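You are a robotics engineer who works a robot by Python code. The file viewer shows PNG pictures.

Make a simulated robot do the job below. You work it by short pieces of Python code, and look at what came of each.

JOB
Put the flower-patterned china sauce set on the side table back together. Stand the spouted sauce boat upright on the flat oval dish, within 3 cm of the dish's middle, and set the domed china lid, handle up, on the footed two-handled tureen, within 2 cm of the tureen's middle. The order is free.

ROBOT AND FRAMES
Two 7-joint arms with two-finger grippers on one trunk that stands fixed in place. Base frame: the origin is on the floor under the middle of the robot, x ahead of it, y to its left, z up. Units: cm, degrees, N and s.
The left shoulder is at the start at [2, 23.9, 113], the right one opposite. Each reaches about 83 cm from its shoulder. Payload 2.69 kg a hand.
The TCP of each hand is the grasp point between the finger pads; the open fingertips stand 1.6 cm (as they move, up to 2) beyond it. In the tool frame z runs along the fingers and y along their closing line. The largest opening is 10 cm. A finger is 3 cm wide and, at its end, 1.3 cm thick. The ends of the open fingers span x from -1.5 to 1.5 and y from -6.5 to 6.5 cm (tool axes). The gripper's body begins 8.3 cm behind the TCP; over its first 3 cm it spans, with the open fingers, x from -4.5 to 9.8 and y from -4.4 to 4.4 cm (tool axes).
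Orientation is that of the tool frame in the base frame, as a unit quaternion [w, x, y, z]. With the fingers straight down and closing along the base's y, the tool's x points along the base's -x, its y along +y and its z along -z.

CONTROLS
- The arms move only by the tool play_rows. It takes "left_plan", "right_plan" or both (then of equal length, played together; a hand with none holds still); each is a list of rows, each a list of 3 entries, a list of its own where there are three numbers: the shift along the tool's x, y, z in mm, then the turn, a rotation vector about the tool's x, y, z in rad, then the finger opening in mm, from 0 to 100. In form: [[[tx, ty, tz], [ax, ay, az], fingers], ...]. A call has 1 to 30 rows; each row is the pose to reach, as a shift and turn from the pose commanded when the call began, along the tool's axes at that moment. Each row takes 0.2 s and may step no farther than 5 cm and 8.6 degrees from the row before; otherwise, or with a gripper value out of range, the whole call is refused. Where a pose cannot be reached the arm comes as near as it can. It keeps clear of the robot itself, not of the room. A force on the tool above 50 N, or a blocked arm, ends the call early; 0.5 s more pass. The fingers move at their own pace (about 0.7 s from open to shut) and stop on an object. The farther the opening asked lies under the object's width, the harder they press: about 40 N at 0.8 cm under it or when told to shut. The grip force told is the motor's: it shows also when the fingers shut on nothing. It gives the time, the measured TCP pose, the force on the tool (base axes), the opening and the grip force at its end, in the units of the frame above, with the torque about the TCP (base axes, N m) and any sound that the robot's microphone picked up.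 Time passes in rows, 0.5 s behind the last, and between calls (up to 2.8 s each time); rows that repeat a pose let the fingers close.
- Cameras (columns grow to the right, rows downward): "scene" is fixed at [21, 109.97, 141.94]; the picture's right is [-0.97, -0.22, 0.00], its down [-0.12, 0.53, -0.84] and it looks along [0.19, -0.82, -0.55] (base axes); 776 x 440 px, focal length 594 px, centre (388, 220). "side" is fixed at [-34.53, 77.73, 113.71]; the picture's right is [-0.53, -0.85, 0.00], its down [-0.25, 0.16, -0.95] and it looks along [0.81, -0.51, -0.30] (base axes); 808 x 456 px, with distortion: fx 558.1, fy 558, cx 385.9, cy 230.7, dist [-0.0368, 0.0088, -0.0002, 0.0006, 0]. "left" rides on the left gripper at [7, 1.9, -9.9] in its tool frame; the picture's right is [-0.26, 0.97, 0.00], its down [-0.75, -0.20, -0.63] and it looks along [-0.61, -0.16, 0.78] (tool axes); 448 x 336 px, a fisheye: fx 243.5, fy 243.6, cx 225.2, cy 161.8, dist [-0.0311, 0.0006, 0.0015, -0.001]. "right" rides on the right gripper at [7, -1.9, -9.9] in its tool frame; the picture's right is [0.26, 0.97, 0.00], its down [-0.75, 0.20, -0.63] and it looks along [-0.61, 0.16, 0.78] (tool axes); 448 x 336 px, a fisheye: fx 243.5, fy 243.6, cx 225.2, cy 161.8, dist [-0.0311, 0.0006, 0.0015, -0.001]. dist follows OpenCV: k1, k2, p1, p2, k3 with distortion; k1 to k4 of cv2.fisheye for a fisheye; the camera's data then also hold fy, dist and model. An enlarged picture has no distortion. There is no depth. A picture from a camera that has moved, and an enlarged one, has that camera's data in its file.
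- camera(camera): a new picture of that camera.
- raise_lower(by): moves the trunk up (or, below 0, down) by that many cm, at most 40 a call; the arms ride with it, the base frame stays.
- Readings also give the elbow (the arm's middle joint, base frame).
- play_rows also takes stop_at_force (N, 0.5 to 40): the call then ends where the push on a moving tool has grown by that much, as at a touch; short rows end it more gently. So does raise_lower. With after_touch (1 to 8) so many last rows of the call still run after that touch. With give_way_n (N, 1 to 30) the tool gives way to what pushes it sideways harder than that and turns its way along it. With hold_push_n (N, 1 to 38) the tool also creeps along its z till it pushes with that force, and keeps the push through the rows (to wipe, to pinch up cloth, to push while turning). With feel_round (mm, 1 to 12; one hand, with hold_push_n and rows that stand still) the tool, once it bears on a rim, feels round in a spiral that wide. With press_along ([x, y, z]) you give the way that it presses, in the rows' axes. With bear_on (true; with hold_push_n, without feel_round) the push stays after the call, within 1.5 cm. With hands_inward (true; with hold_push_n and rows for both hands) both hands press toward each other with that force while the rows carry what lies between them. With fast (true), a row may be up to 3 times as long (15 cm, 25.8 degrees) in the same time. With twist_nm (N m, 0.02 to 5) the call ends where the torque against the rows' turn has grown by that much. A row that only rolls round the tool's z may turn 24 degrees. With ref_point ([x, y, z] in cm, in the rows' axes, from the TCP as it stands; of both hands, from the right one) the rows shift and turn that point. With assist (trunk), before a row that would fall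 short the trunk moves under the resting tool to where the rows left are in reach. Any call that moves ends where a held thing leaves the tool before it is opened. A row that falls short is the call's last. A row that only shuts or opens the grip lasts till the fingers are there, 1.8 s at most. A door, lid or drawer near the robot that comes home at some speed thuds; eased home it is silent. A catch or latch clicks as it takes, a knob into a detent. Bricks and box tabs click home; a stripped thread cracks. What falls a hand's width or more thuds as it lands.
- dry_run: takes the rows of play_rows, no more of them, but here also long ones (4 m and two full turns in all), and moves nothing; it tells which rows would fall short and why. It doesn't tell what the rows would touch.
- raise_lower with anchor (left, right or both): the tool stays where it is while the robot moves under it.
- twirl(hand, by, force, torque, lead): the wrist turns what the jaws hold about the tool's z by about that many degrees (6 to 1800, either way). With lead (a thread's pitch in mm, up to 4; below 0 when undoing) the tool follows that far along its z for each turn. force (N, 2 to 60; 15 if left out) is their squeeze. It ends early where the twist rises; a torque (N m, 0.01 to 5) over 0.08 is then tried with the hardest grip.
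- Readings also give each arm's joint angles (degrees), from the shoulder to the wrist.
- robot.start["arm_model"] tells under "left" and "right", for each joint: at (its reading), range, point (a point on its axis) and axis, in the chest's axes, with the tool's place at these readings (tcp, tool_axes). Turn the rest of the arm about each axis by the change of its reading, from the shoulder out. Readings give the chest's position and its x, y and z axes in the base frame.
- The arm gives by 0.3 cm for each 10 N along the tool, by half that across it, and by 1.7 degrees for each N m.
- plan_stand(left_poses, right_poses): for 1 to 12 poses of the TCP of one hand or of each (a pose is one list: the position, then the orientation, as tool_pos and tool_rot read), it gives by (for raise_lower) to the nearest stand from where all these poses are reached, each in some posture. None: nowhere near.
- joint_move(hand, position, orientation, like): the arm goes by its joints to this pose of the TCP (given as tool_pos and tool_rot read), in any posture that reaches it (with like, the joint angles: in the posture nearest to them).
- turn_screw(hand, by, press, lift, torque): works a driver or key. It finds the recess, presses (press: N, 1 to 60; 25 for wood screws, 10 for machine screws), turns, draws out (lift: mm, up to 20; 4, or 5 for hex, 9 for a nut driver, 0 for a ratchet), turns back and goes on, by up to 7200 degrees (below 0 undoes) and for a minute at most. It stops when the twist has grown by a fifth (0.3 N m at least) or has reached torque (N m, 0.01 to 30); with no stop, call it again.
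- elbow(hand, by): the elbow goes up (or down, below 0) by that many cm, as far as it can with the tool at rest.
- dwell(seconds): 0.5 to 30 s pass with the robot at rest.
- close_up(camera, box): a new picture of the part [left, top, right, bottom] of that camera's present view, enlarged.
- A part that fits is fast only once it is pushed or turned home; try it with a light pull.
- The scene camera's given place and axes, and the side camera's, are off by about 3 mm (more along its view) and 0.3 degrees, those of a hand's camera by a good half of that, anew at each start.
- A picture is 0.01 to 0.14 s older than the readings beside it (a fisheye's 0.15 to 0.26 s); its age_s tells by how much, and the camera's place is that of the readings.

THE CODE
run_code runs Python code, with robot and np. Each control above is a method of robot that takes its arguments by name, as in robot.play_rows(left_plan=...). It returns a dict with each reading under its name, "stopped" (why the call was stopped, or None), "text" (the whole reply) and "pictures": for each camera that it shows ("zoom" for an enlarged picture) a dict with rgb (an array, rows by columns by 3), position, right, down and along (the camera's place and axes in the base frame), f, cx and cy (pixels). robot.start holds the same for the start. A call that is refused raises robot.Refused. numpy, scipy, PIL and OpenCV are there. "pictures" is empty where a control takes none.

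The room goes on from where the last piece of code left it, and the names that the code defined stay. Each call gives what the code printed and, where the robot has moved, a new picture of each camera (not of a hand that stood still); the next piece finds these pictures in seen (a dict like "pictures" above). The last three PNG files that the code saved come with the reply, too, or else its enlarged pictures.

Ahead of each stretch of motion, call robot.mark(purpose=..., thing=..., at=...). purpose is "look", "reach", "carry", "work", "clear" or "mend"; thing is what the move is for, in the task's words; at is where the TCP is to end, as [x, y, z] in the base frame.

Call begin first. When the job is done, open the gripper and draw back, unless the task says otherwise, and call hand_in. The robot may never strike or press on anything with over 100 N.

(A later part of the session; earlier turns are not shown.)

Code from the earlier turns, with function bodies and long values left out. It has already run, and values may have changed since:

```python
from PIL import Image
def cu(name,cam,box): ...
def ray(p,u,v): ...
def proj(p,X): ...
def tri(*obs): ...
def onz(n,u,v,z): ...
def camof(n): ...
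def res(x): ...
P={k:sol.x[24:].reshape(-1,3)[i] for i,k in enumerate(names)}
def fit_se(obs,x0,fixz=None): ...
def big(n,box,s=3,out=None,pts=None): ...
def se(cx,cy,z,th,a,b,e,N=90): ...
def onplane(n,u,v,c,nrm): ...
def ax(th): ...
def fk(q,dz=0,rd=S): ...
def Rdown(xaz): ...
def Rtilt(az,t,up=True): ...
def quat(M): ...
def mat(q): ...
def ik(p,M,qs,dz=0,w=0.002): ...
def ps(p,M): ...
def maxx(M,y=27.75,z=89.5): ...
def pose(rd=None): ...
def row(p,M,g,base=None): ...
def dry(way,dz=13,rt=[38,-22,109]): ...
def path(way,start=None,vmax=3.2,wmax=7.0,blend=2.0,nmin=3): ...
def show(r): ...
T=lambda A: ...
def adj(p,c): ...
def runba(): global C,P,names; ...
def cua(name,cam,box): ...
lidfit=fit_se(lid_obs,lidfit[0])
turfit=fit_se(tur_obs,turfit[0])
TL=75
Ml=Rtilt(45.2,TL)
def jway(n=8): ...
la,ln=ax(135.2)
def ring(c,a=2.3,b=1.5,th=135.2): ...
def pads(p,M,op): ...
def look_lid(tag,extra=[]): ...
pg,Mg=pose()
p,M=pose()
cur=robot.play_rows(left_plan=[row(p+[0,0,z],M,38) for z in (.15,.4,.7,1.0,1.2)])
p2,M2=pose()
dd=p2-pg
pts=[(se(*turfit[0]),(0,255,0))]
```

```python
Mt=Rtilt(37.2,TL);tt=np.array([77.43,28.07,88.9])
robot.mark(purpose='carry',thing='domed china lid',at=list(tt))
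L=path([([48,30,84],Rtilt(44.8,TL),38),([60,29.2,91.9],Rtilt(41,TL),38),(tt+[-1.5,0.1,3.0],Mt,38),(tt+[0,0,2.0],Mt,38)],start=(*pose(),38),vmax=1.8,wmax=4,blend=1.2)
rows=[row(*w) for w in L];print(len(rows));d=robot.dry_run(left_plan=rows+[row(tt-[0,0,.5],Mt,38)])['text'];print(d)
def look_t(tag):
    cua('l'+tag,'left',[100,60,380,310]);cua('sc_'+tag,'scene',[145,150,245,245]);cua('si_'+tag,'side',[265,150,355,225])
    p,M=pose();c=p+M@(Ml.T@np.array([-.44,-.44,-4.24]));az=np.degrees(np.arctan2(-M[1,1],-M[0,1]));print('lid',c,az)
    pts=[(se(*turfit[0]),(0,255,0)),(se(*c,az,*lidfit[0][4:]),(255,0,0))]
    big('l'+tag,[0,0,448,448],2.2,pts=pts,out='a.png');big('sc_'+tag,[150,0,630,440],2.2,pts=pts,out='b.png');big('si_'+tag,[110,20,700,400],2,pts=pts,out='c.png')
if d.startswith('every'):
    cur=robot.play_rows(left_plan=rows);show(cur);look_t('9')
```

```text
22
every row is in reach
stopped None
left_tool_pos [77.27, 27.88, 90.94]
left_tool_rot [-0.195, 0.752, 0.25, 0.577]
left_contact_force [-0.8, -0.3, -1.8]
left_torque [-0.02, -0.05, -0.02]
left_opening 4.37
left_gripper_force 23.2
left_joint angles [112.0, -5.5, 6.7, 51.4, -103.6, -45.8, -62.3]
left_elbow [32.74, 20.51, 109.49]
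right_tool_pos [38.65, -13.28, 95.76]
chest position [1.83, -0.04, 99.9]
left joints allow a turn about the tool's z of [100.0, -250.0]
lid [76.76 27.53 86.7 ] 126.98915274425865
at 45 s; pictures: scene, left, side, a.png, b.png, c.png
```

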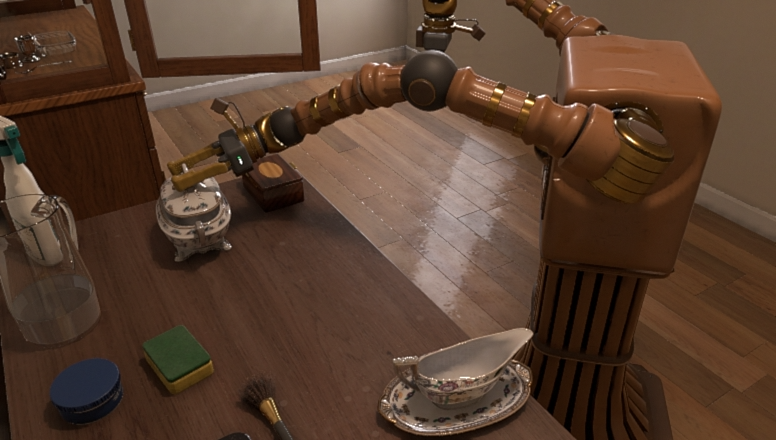

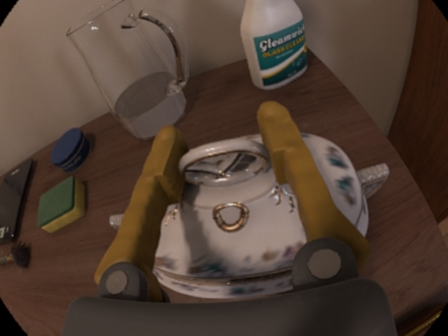

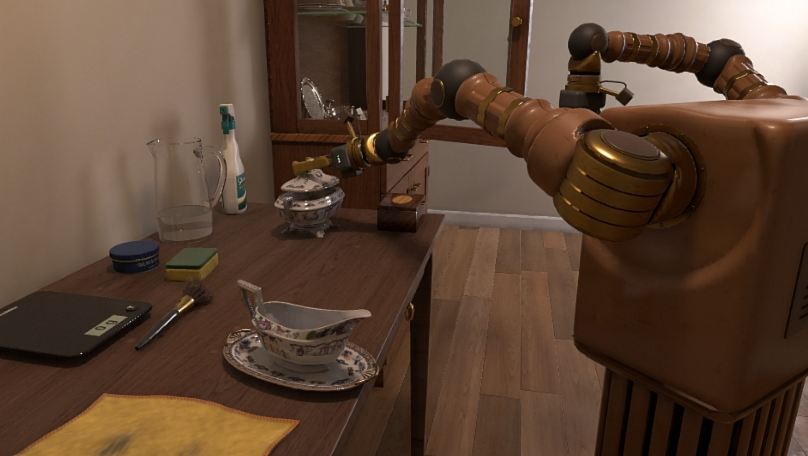

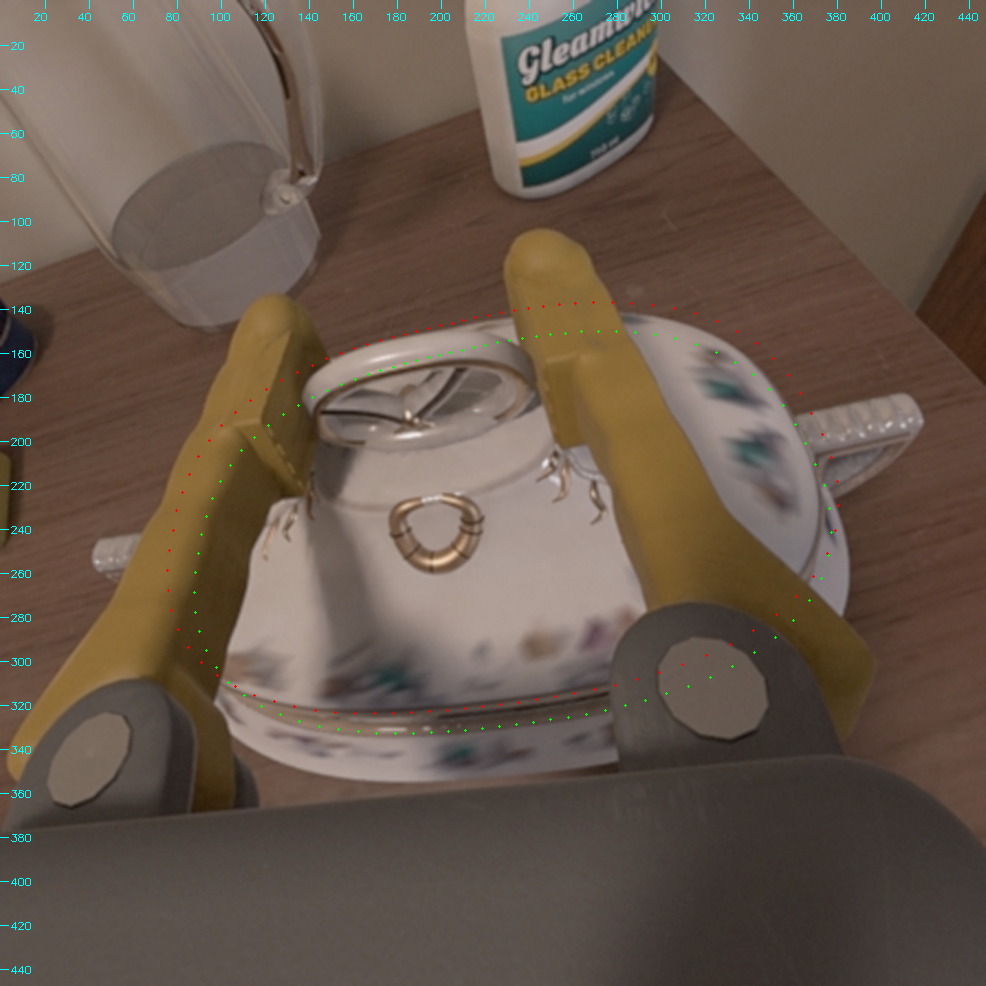

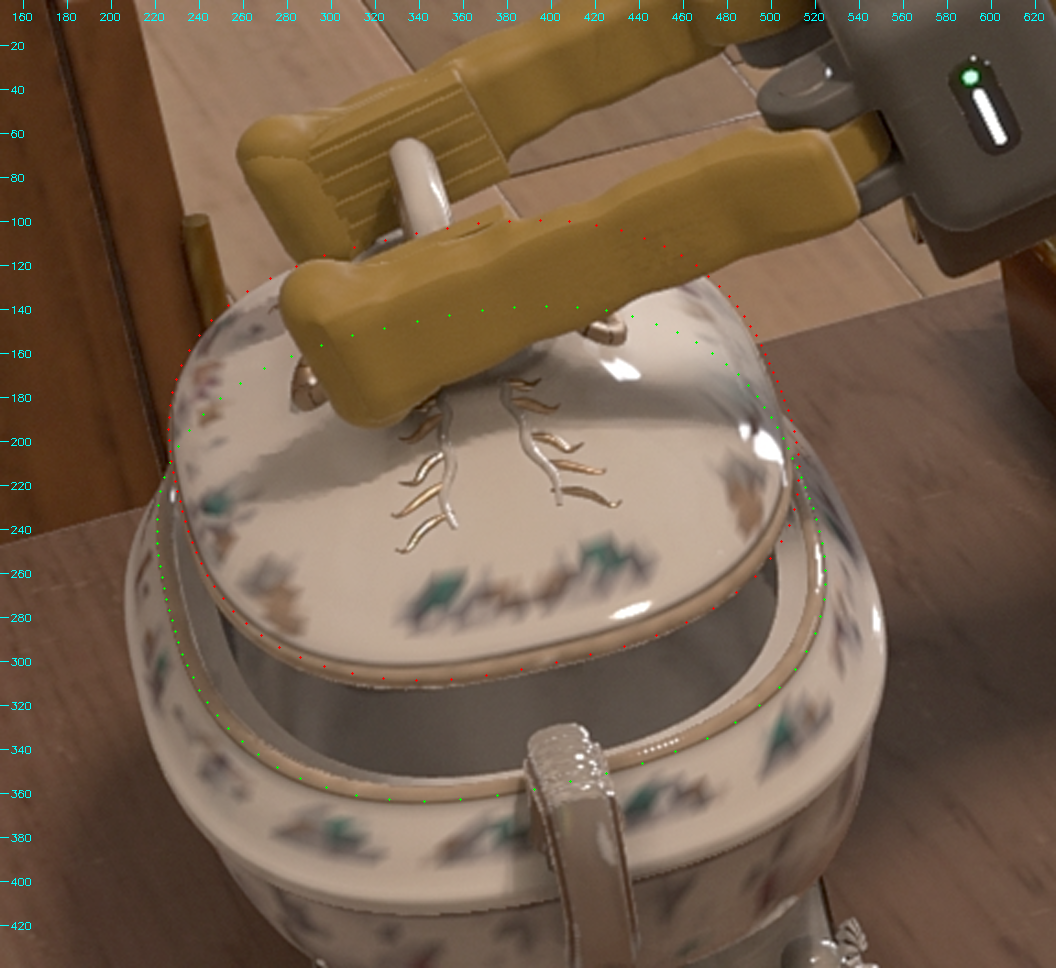

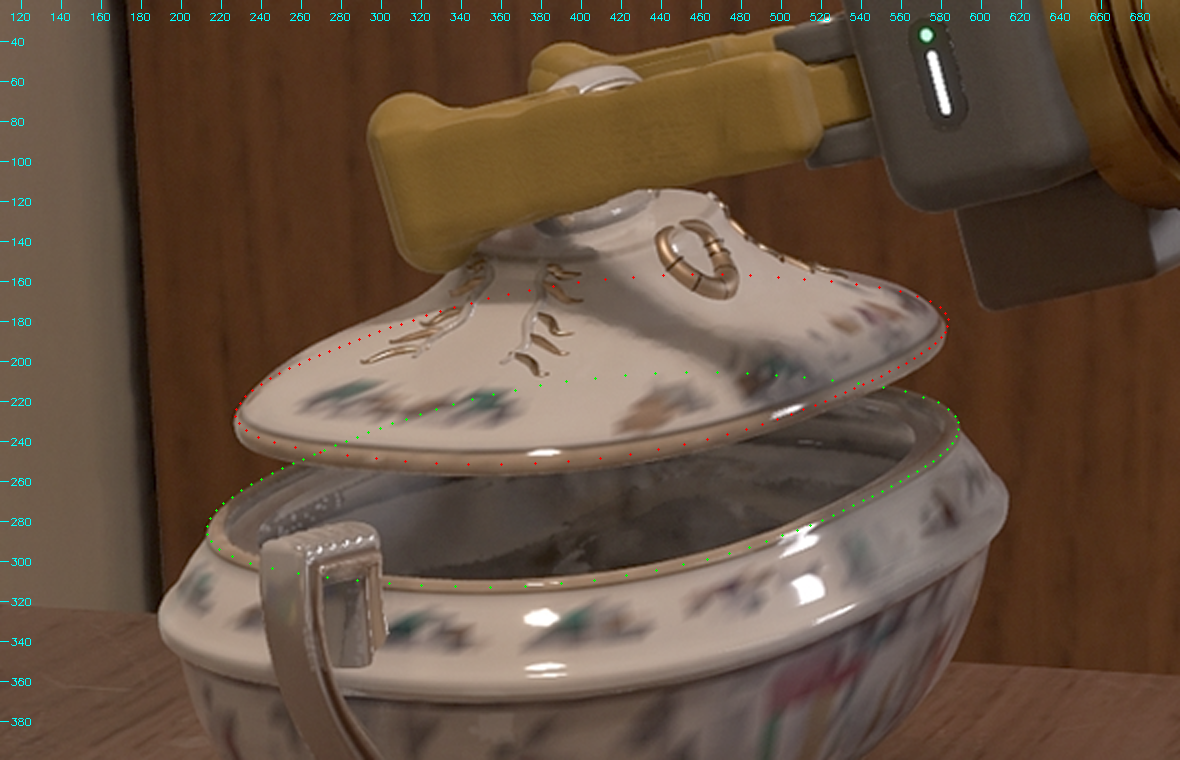

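```python
p,M=pose()
robot.mark(purpose='carry',thing='domed china lid',at=list(tt))
rows=[row(p+np.array([0.07,0.05,0])*min(1,2*s)+[0,0,-1.5*s],M,38) for s in (.15,.35,.55,.75,.9,1)]
cur=robot.play_rows(left_plan=rows,stop_at_force=3);show(cur);look_t('10')
```

```text
stopped None
left_tool_pos [77.42, 27.97, 89.39]
left_tool_rot [-0.195, 0.752, 0.25, 0.577]
left_contact_force [0.4, -0.4, -2.9]
left_torque [0.02, 0.0, -0.01]
left_opening 4.37
left_gripper_force 22.9
left_joint angles [110.1, -5.9, 5.9, 50.3, -104.1, -45.7, -61.0]
left_elbow [33.23, 20.17, 108.05]
right_tool_pos [38.64, -13.28, 95.76]
chest position [1.82, -0.04, 99.9]
left joints allow a turn about the tool's z of [100.0, -250.0]
lid [76.91 27.62 85.15] 126.98915274425865
at 46 s; pictures: scene, left, side, a.png, b.png, c.png
```

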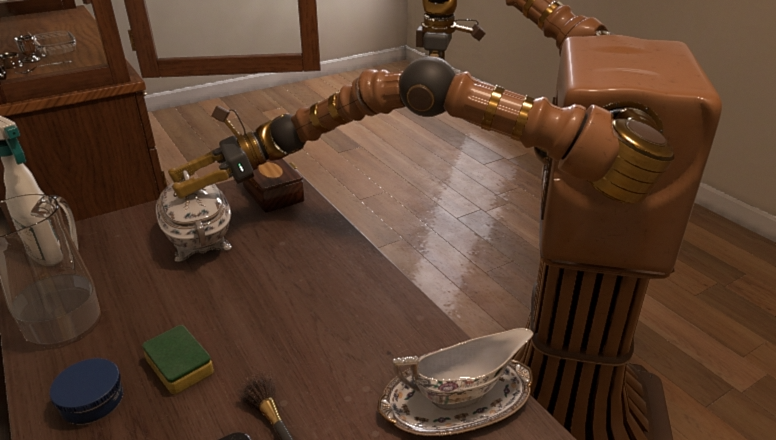

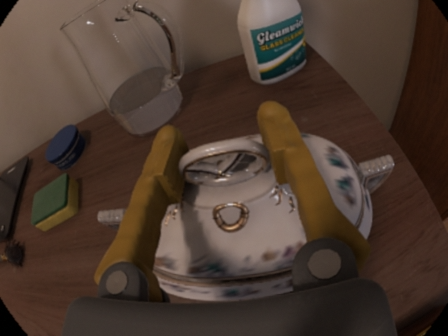

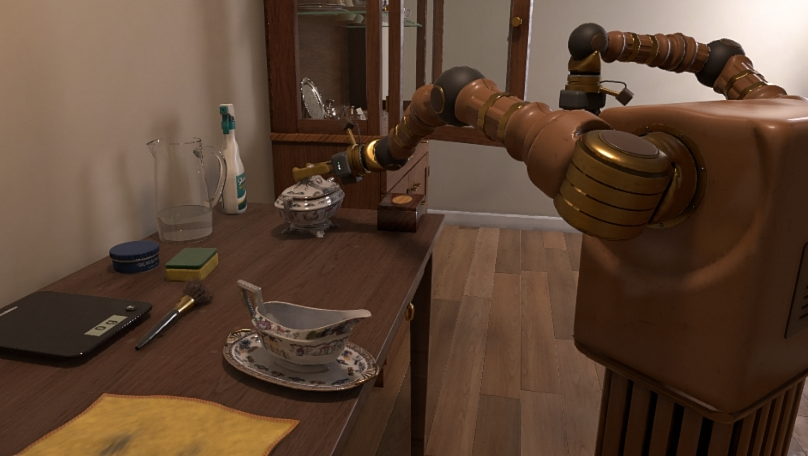

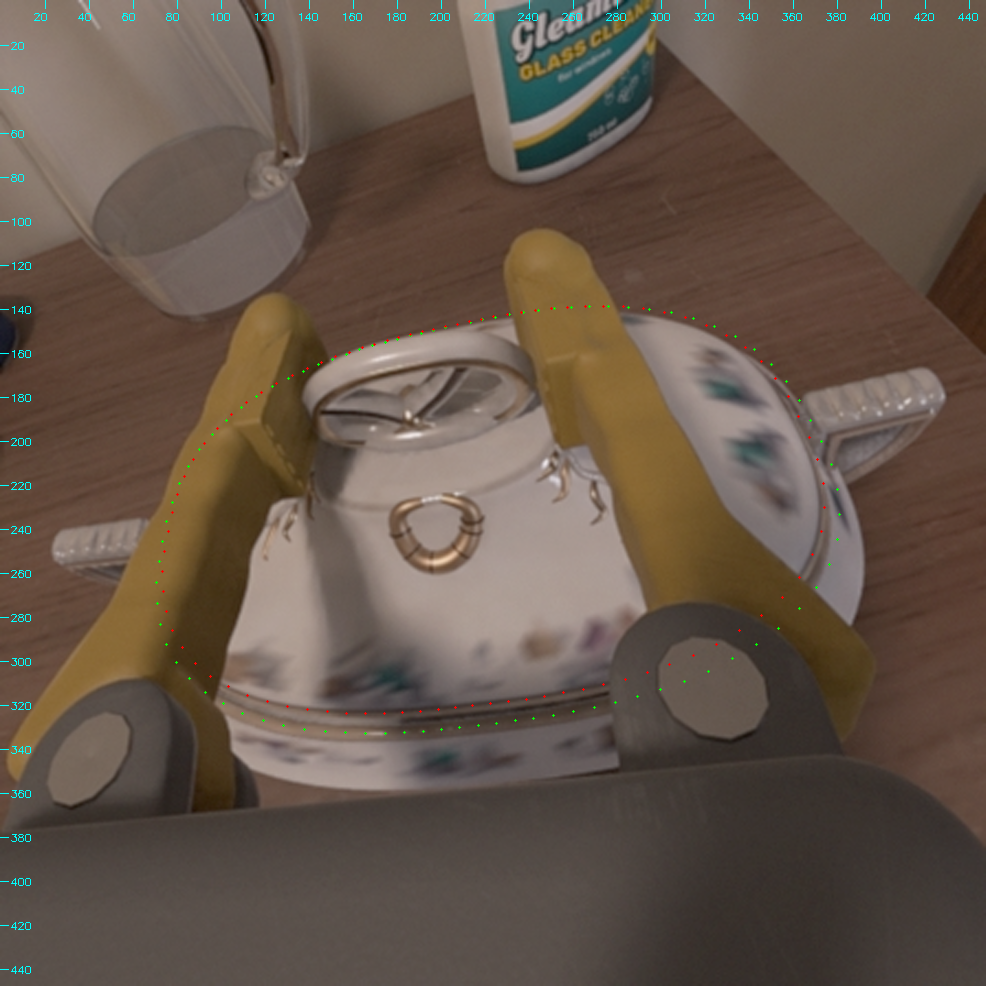

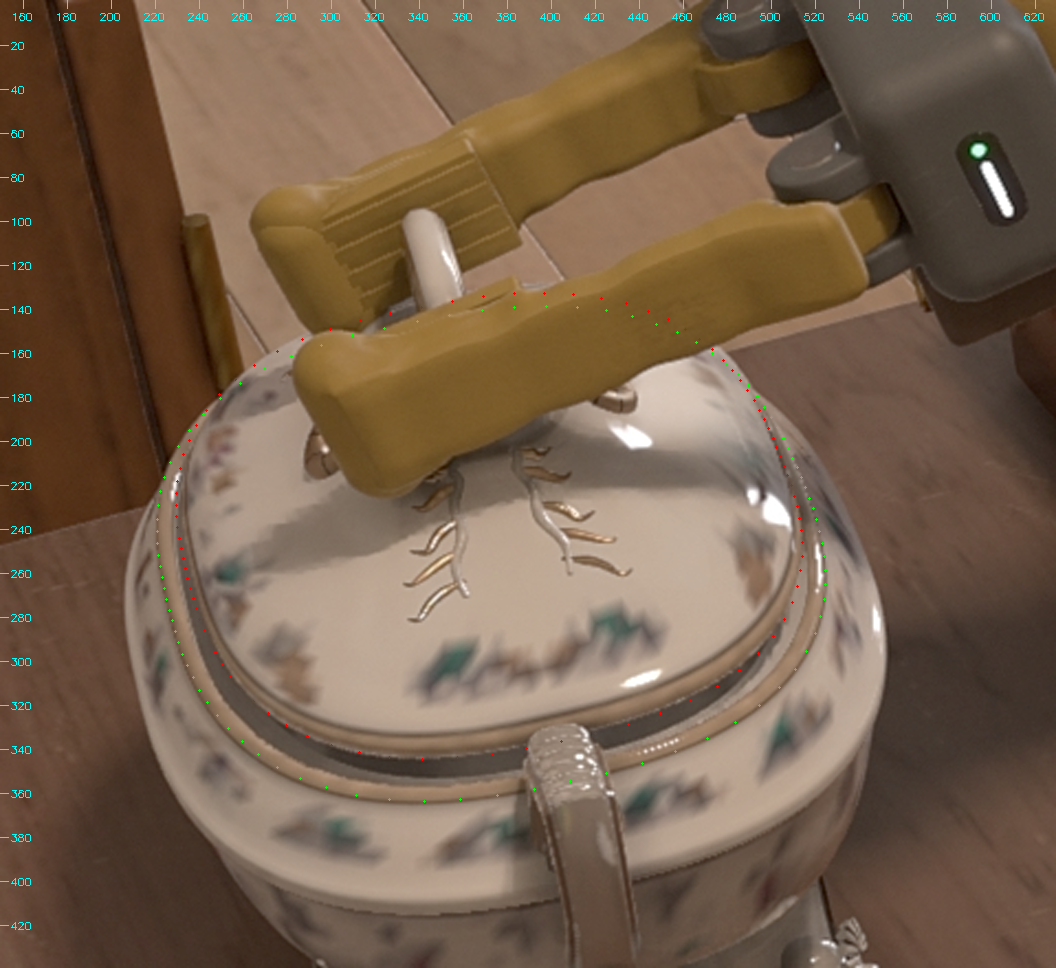

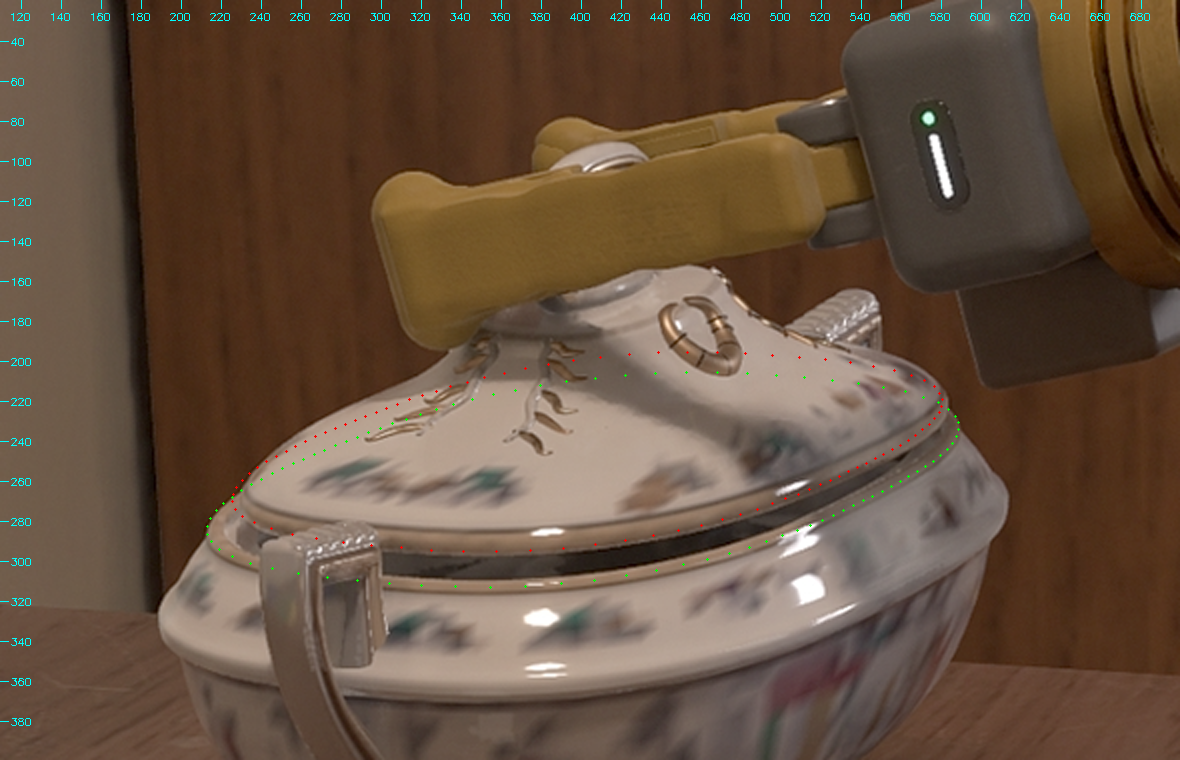

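```python
p,M=pose()
robot.mark(purpose='carry',thing='domed china lid',at=[77.45,28.03,88.7])
rows=[row(p+np.array([0.03,0.07,0])+[0,0,-z],M,38) for z in np.arange(.12,1.25,.12)]
cur=robot.play_rows(left_plan=rows,stop_at_force=3);show(cur);look_t('11')
```

```text
stopped stopped in row 3 (left hand): the force on the tool changed by as much as was asked; the commanded pose now lies on the row's line, as far along as the tool got
left_tool_pos [77.58, 27.92, 89.38]
left_tool_rot [-0.193, 0.752, 0.252, 0.577]
left_contact_force [-1.8, -0.1, 1.1]
left_torque [-0.13, -0.1, -0.03]
left_opening 4.37
left_gripper_force 23.0
left_joint angles [109.7, -5.8, 5.8, 49.7, -104.0, -45.4, -61.0]
left_elbow [33.57, 19.95, 108.32]
right_tool_pos [38.61, -13.25, 95.78]
chest position [1.79, -0.05, 99.9]
left joints allow a turn about the tool's z of [100.0, -240.0]
stopped in row 3 (left hand) the force on the tool changed by as much as was asked; the commanded pose now lies on the row's line, as far along as the tool got
lid [77.08 27.54 85.14] 127.02908053214233
at 48 s; pictures: scene, side, a.png, b.png, c.png
```

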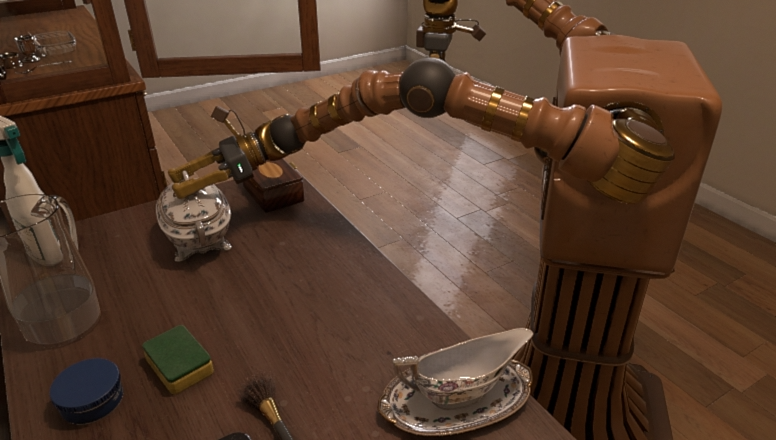

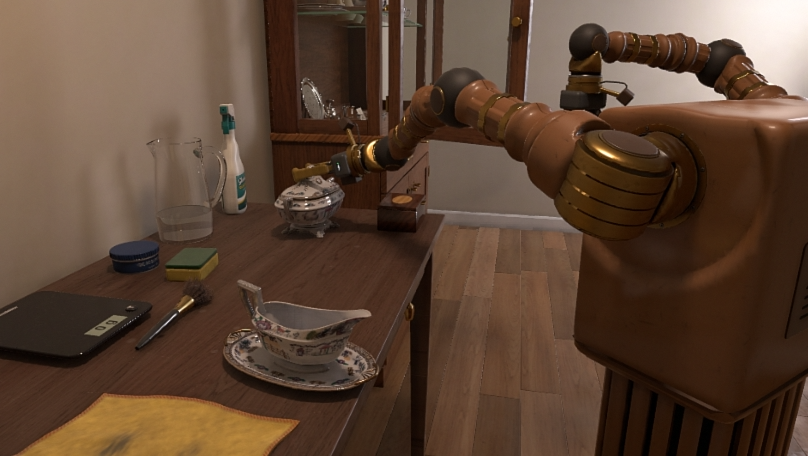

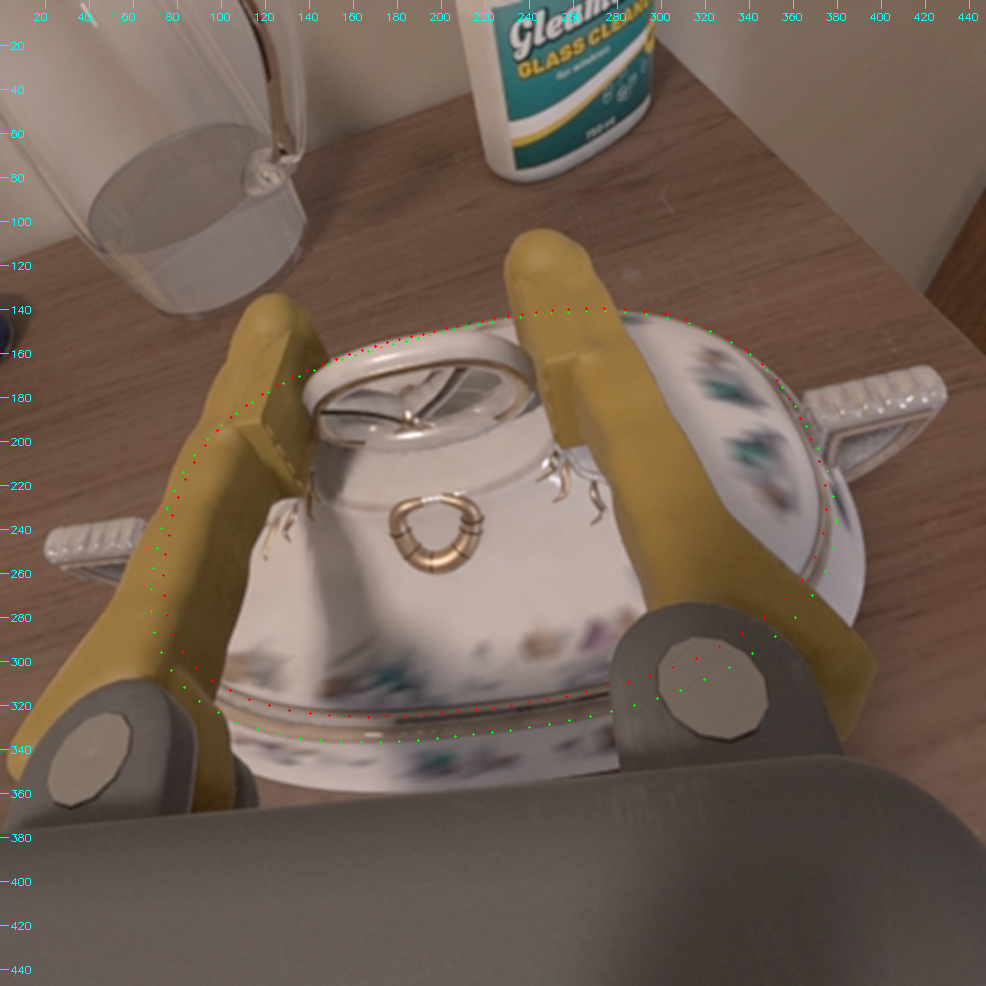

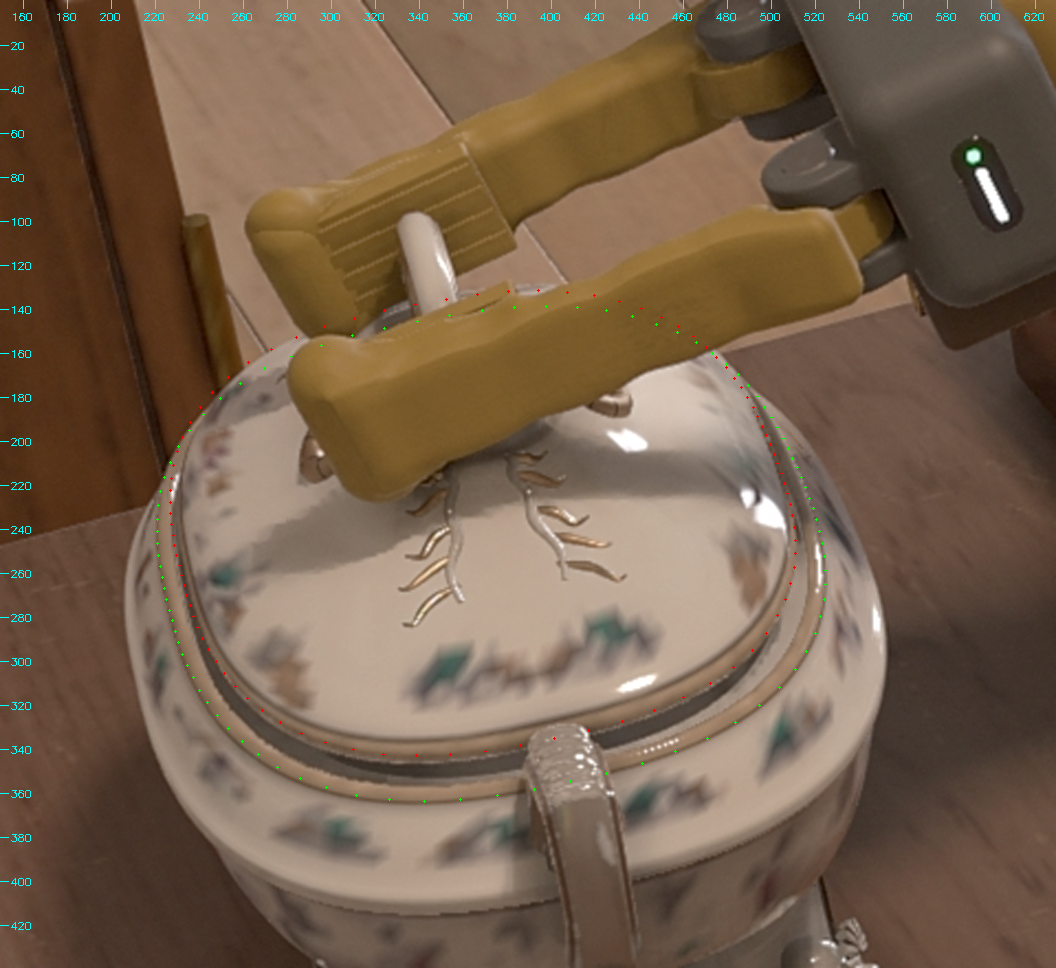

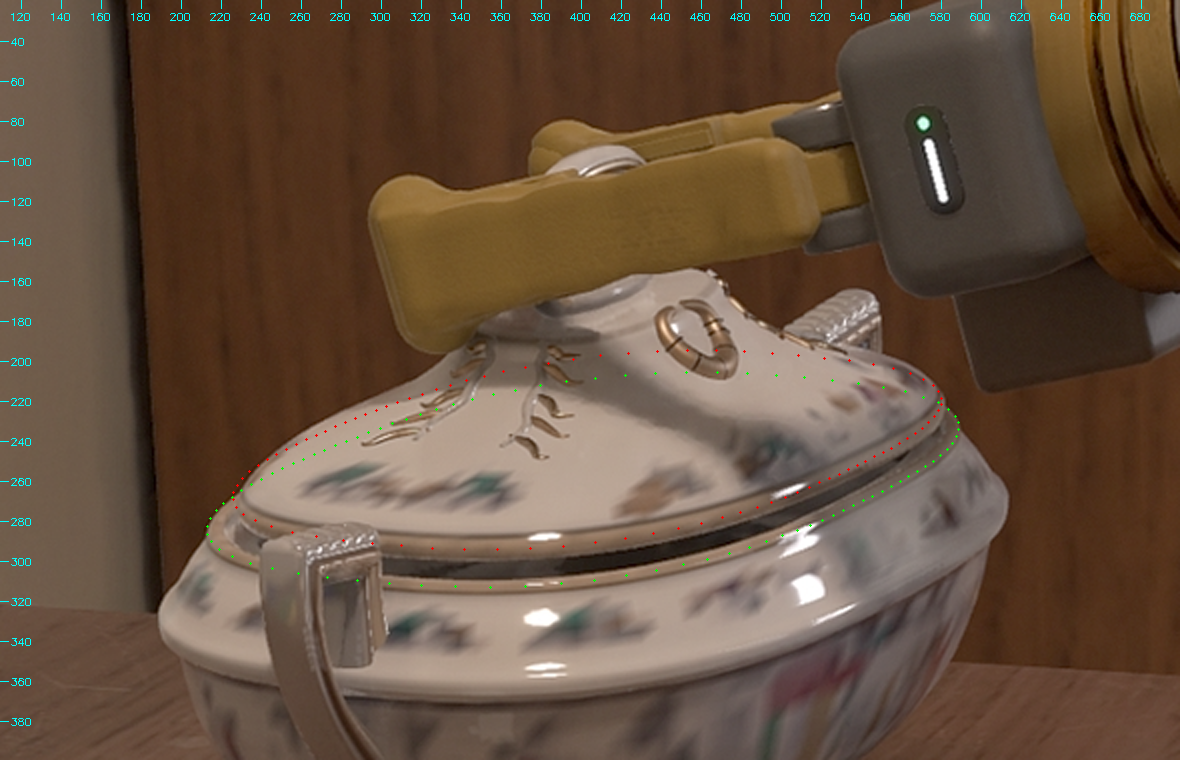

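```python
ta,tn=ax(127.2);tn=-tn
tc=np.array([*turfit[0][:2],0])
f=lambda X:np.array([(X-tc)@ta,(X-tc)@tn,X[2]])
for tag,(hl,hr) in {'9':((42,253),(418,188)),'10':((24,248),(428,177)),'11':((21,248),(429,176))}.items():
    n='l'+tag;zl={'9':90.94,'10':89.39,'11':89.3}[tag]
    a,b=onz(n,*hl,85.7),onz(n,*hr,85.7);r1,r2=onz(n,138,181,zl-.15),onz(n,243,167,zl-.15)
    print(tag,'handles',f(a),f(b),f((a+b)/2),'ring',f(r1),f(r2),f((r1+r2)/2),'lid end',f(onz(n,365,195,zl-4.24)),'lid side',f(onz(n,210,323,zl-4.24)))
t1=tri(('sc_11',333,283),('si_11',291,241));t2=tri(('sc_11',434,261),('si_11',384,248));print(t1,t2,f(t1[0]),f(t2[0]))
l0=np.array([*lidfit[0][:2],0]);print([((P[k]-l0)@la,-(P[k]-l0)@ln,P[k][2]) for k in('twig1','twig2','twig3','twig4')])
print('handle inner ends',f(tri(('sc_t8',325,66),('si_t8',551,86))[0]),f(tri(('sc_t8',406,311),('si_t8',245,220))[0]),'outer',f(tri(('sc_t8',314,30),('si_t8',588,61))[0]),f(tri(('sc_t8',413,348),('si_t8',198,230))[0]))
cua('l_end','left',[320,120,410,250]);cua('r_t','right',[340,235,410,300]);cua('si_z','side',[272,175,350,215])
big('l_end',[0,0,448,448],2,out='a.png');big('r_t',[0,0,448,448],2,out='b.png');big('si_z',[0,0,808,455],1.5,out='c.png');
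```

```text
9 handles [11.4  -0.08 85.7 ] [-10.78  -0.28  85.7 ] [ 0.31 -0.18 85.7 ] ring [ 2.52  0.03 90.79] [-2.23 -0.42 90.79] [ 0.14 -0.2  90.79] lid end [-7.85 -0.64 86.7 ] lid side [ 0.59 -5.47 86.7 ]
10 handles [11.24 -0.14 85.7 ] [-10.85  -0.4   85.7 ] [ 0.2  -0.27 85.7 ] ring [ 2.33  0.24 89.24] [-2.48 -0.22 89.24] [-0.07  0.01 89.24] lid end [-8.15 -0.46 85.15] lid side [ 0.37 -5.33 85.15]
11 handles [11.34  0.09 85.7 ] [-11.07  -0.21  85.7 ] [ 0.14 -0.06 85.7 ] ring [ 2.27  0.49 89.15] [-2.6   0.02 89.15] [-0.17  0.25 89.15] lid end [-8.33 -0.26 85.06] lid side [ 0.28 -5.15 85.06]
(array([75.53, 32.74, 86.11]), array([0.03, 0.03])) (array([72.51, 30.53, 86.18]), array([0.02, 0.02])) [ 4.88  1.93 86.11] [ 4.94 -1.81 86.18]
[(np.float64(5.297524527021997), np.float64(1.8097919433569887), np.float64(77.2287981962806)), (np.float64(5.299926225603621), np.float64(-1.9072570330736518), np.float64(77.21532185561814)), (np.float64(-4.450663212841859), np.float64(2.820407474742932), np.float64(77.27244989562162)), (np.float64(-4.433129076455131), np.float64(-2.895941122581483), np.float64(77.26757605976961))]
handle inner ends [-8.54 -0.06 85.63] [ 8.58 -0.05 85.62] outer [-10.92  -0.07  85.89] [10.8   0.05 85.77]
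at 48 s; pictures: a.png, b.png, c.png
```

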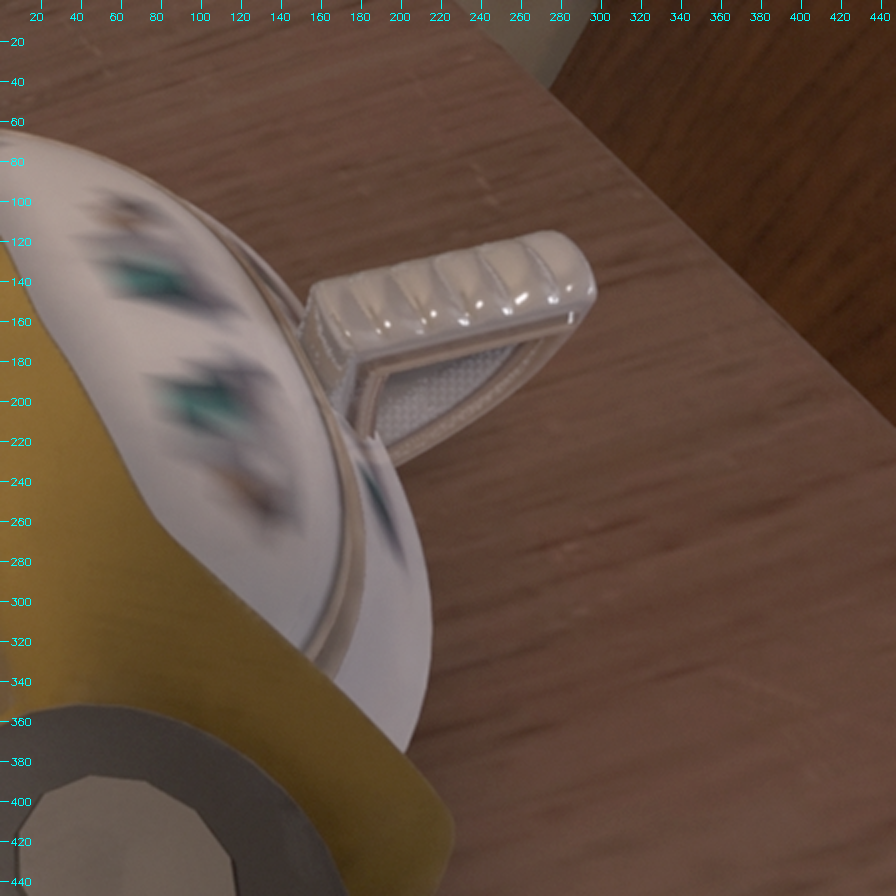

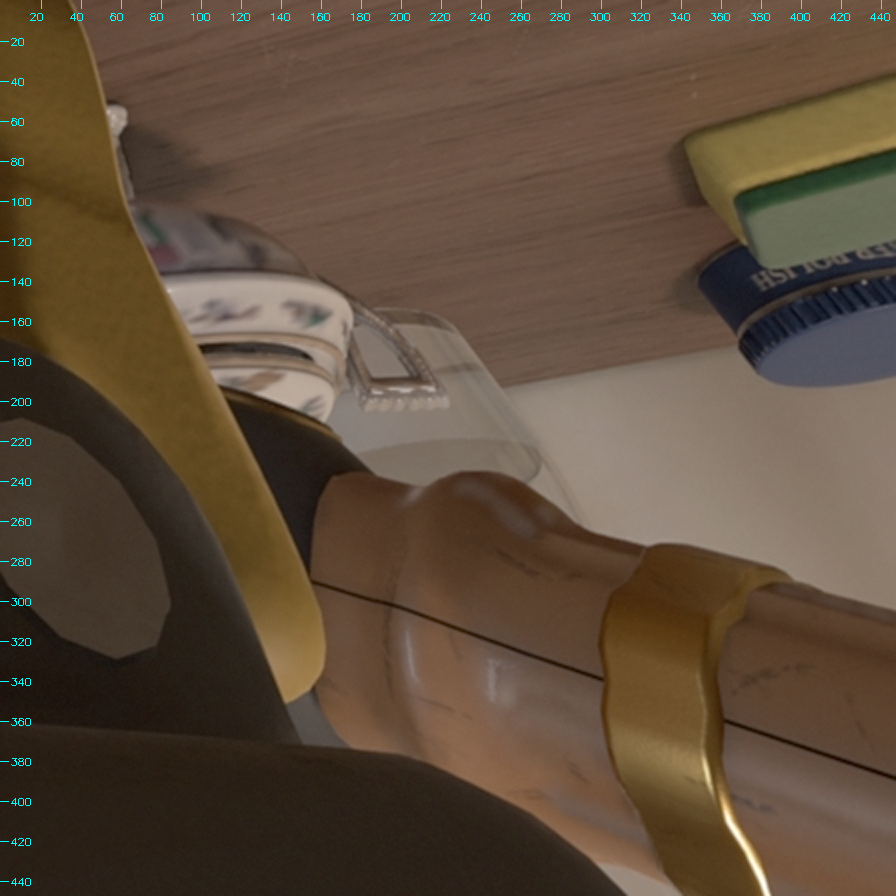

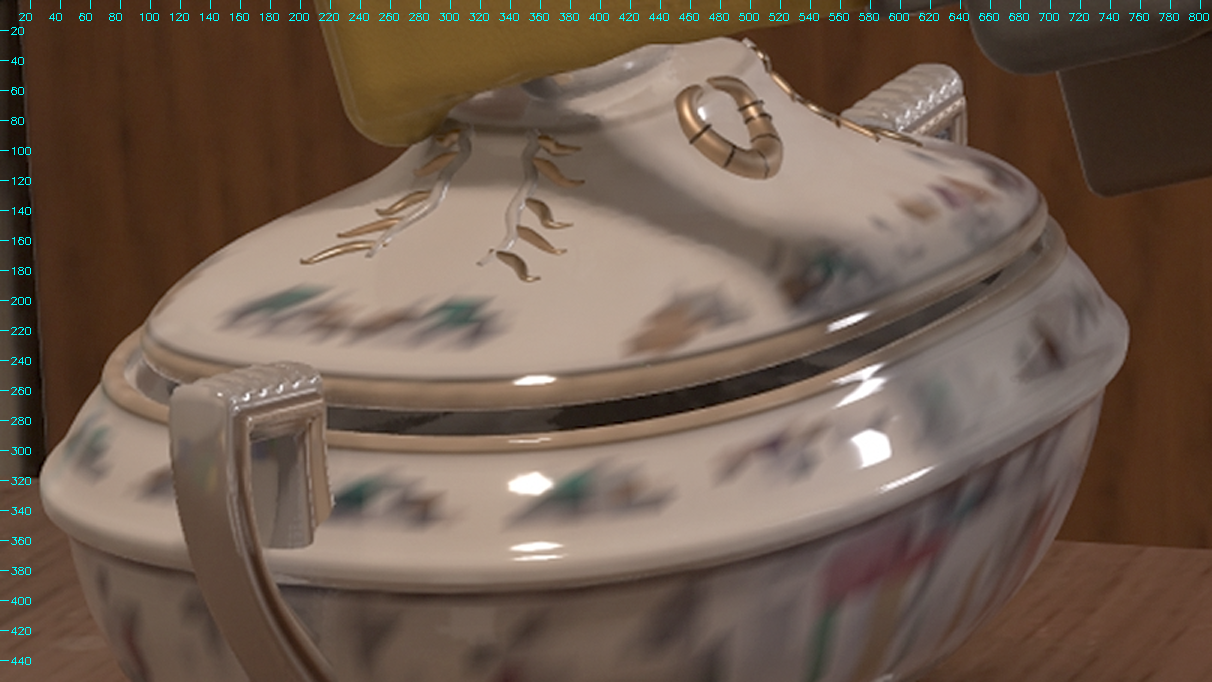

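```python
p,M=pose();dl=0.33*ta-0.1*tn
robot.mark(purpose='carry',thing='domed china lid',at=list(p+dl+[0,0,-.4]))
cur=robot.play_rows(left_plan=[row(p+dl*.5+[0,0,.1],M,38),row(p+dl+[0,0,.1],M,38)]);show(cur)
p,M=pose()
cur=robot.play_rows(left_plan=[row(p+[0,0,-z],M,38) for z in np.arange(.12,1.1,.12)],stop_at_force=3.5);show(cur);look_t('12')
```

```text
stopped None
left_tool_pos [77.11, 28.08, 89.34]
left_tool_rot [-0.196, 0.753, 0.251, 0.576]
left_contact_force [0.6, 0.1, -1.5]
left_torque [0.03, -0.03, -0.01]
left_opening 4.37
left_gripper_force 22.9
left_joint angles [110.8, -5.8, 5.5, 51.7, -104.5, -45.4, -60.0]
left_elbow [32.88, 20.42, 108.65]
right_tool_pos [38.64, -13.24, 95.77]
chest position [1.83, -0.04, 99.89]
left joints allow a turn about the tool's z of [100.0, -240.0]
stopped stopped in row 6 (left hand): the force on the tool changed by as much as was asked; the commanded pose now lies on the row's line, as far along as the tool got
left_tool_pos [77.14, 28.18, 89.27]
left_tool_rot [-0.195, 0.753, 0.251, 0.576]
left_contact_force [0.7, -0.4, -1.6]
left_torque [0.0, 0.0, -0.03]
left_opening 4.37
left_gripper_force 22.9
left_joint angles [110.5, -5.8, 5.3, 51.5, -104.4, -45.3, -59.8]
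left_elbow [33.14, 20.49, 108.58]
right_tool_pos [38.76, -13.42, 95.73]
chest position [1.82, -0.04, 99.89]
left joints allow a turn about the tool's z of [100.0, -240.0]
stopped in row 6 (left hand) the force on the tool changed by as much as was asked; the commanded pose now lies on the row's line, as far along as the tool got
lid [76.63 27.82 85.03] 127.06826116886853
at 50 s; pictures: scene, left, side, a.png, b.png, c.png
```

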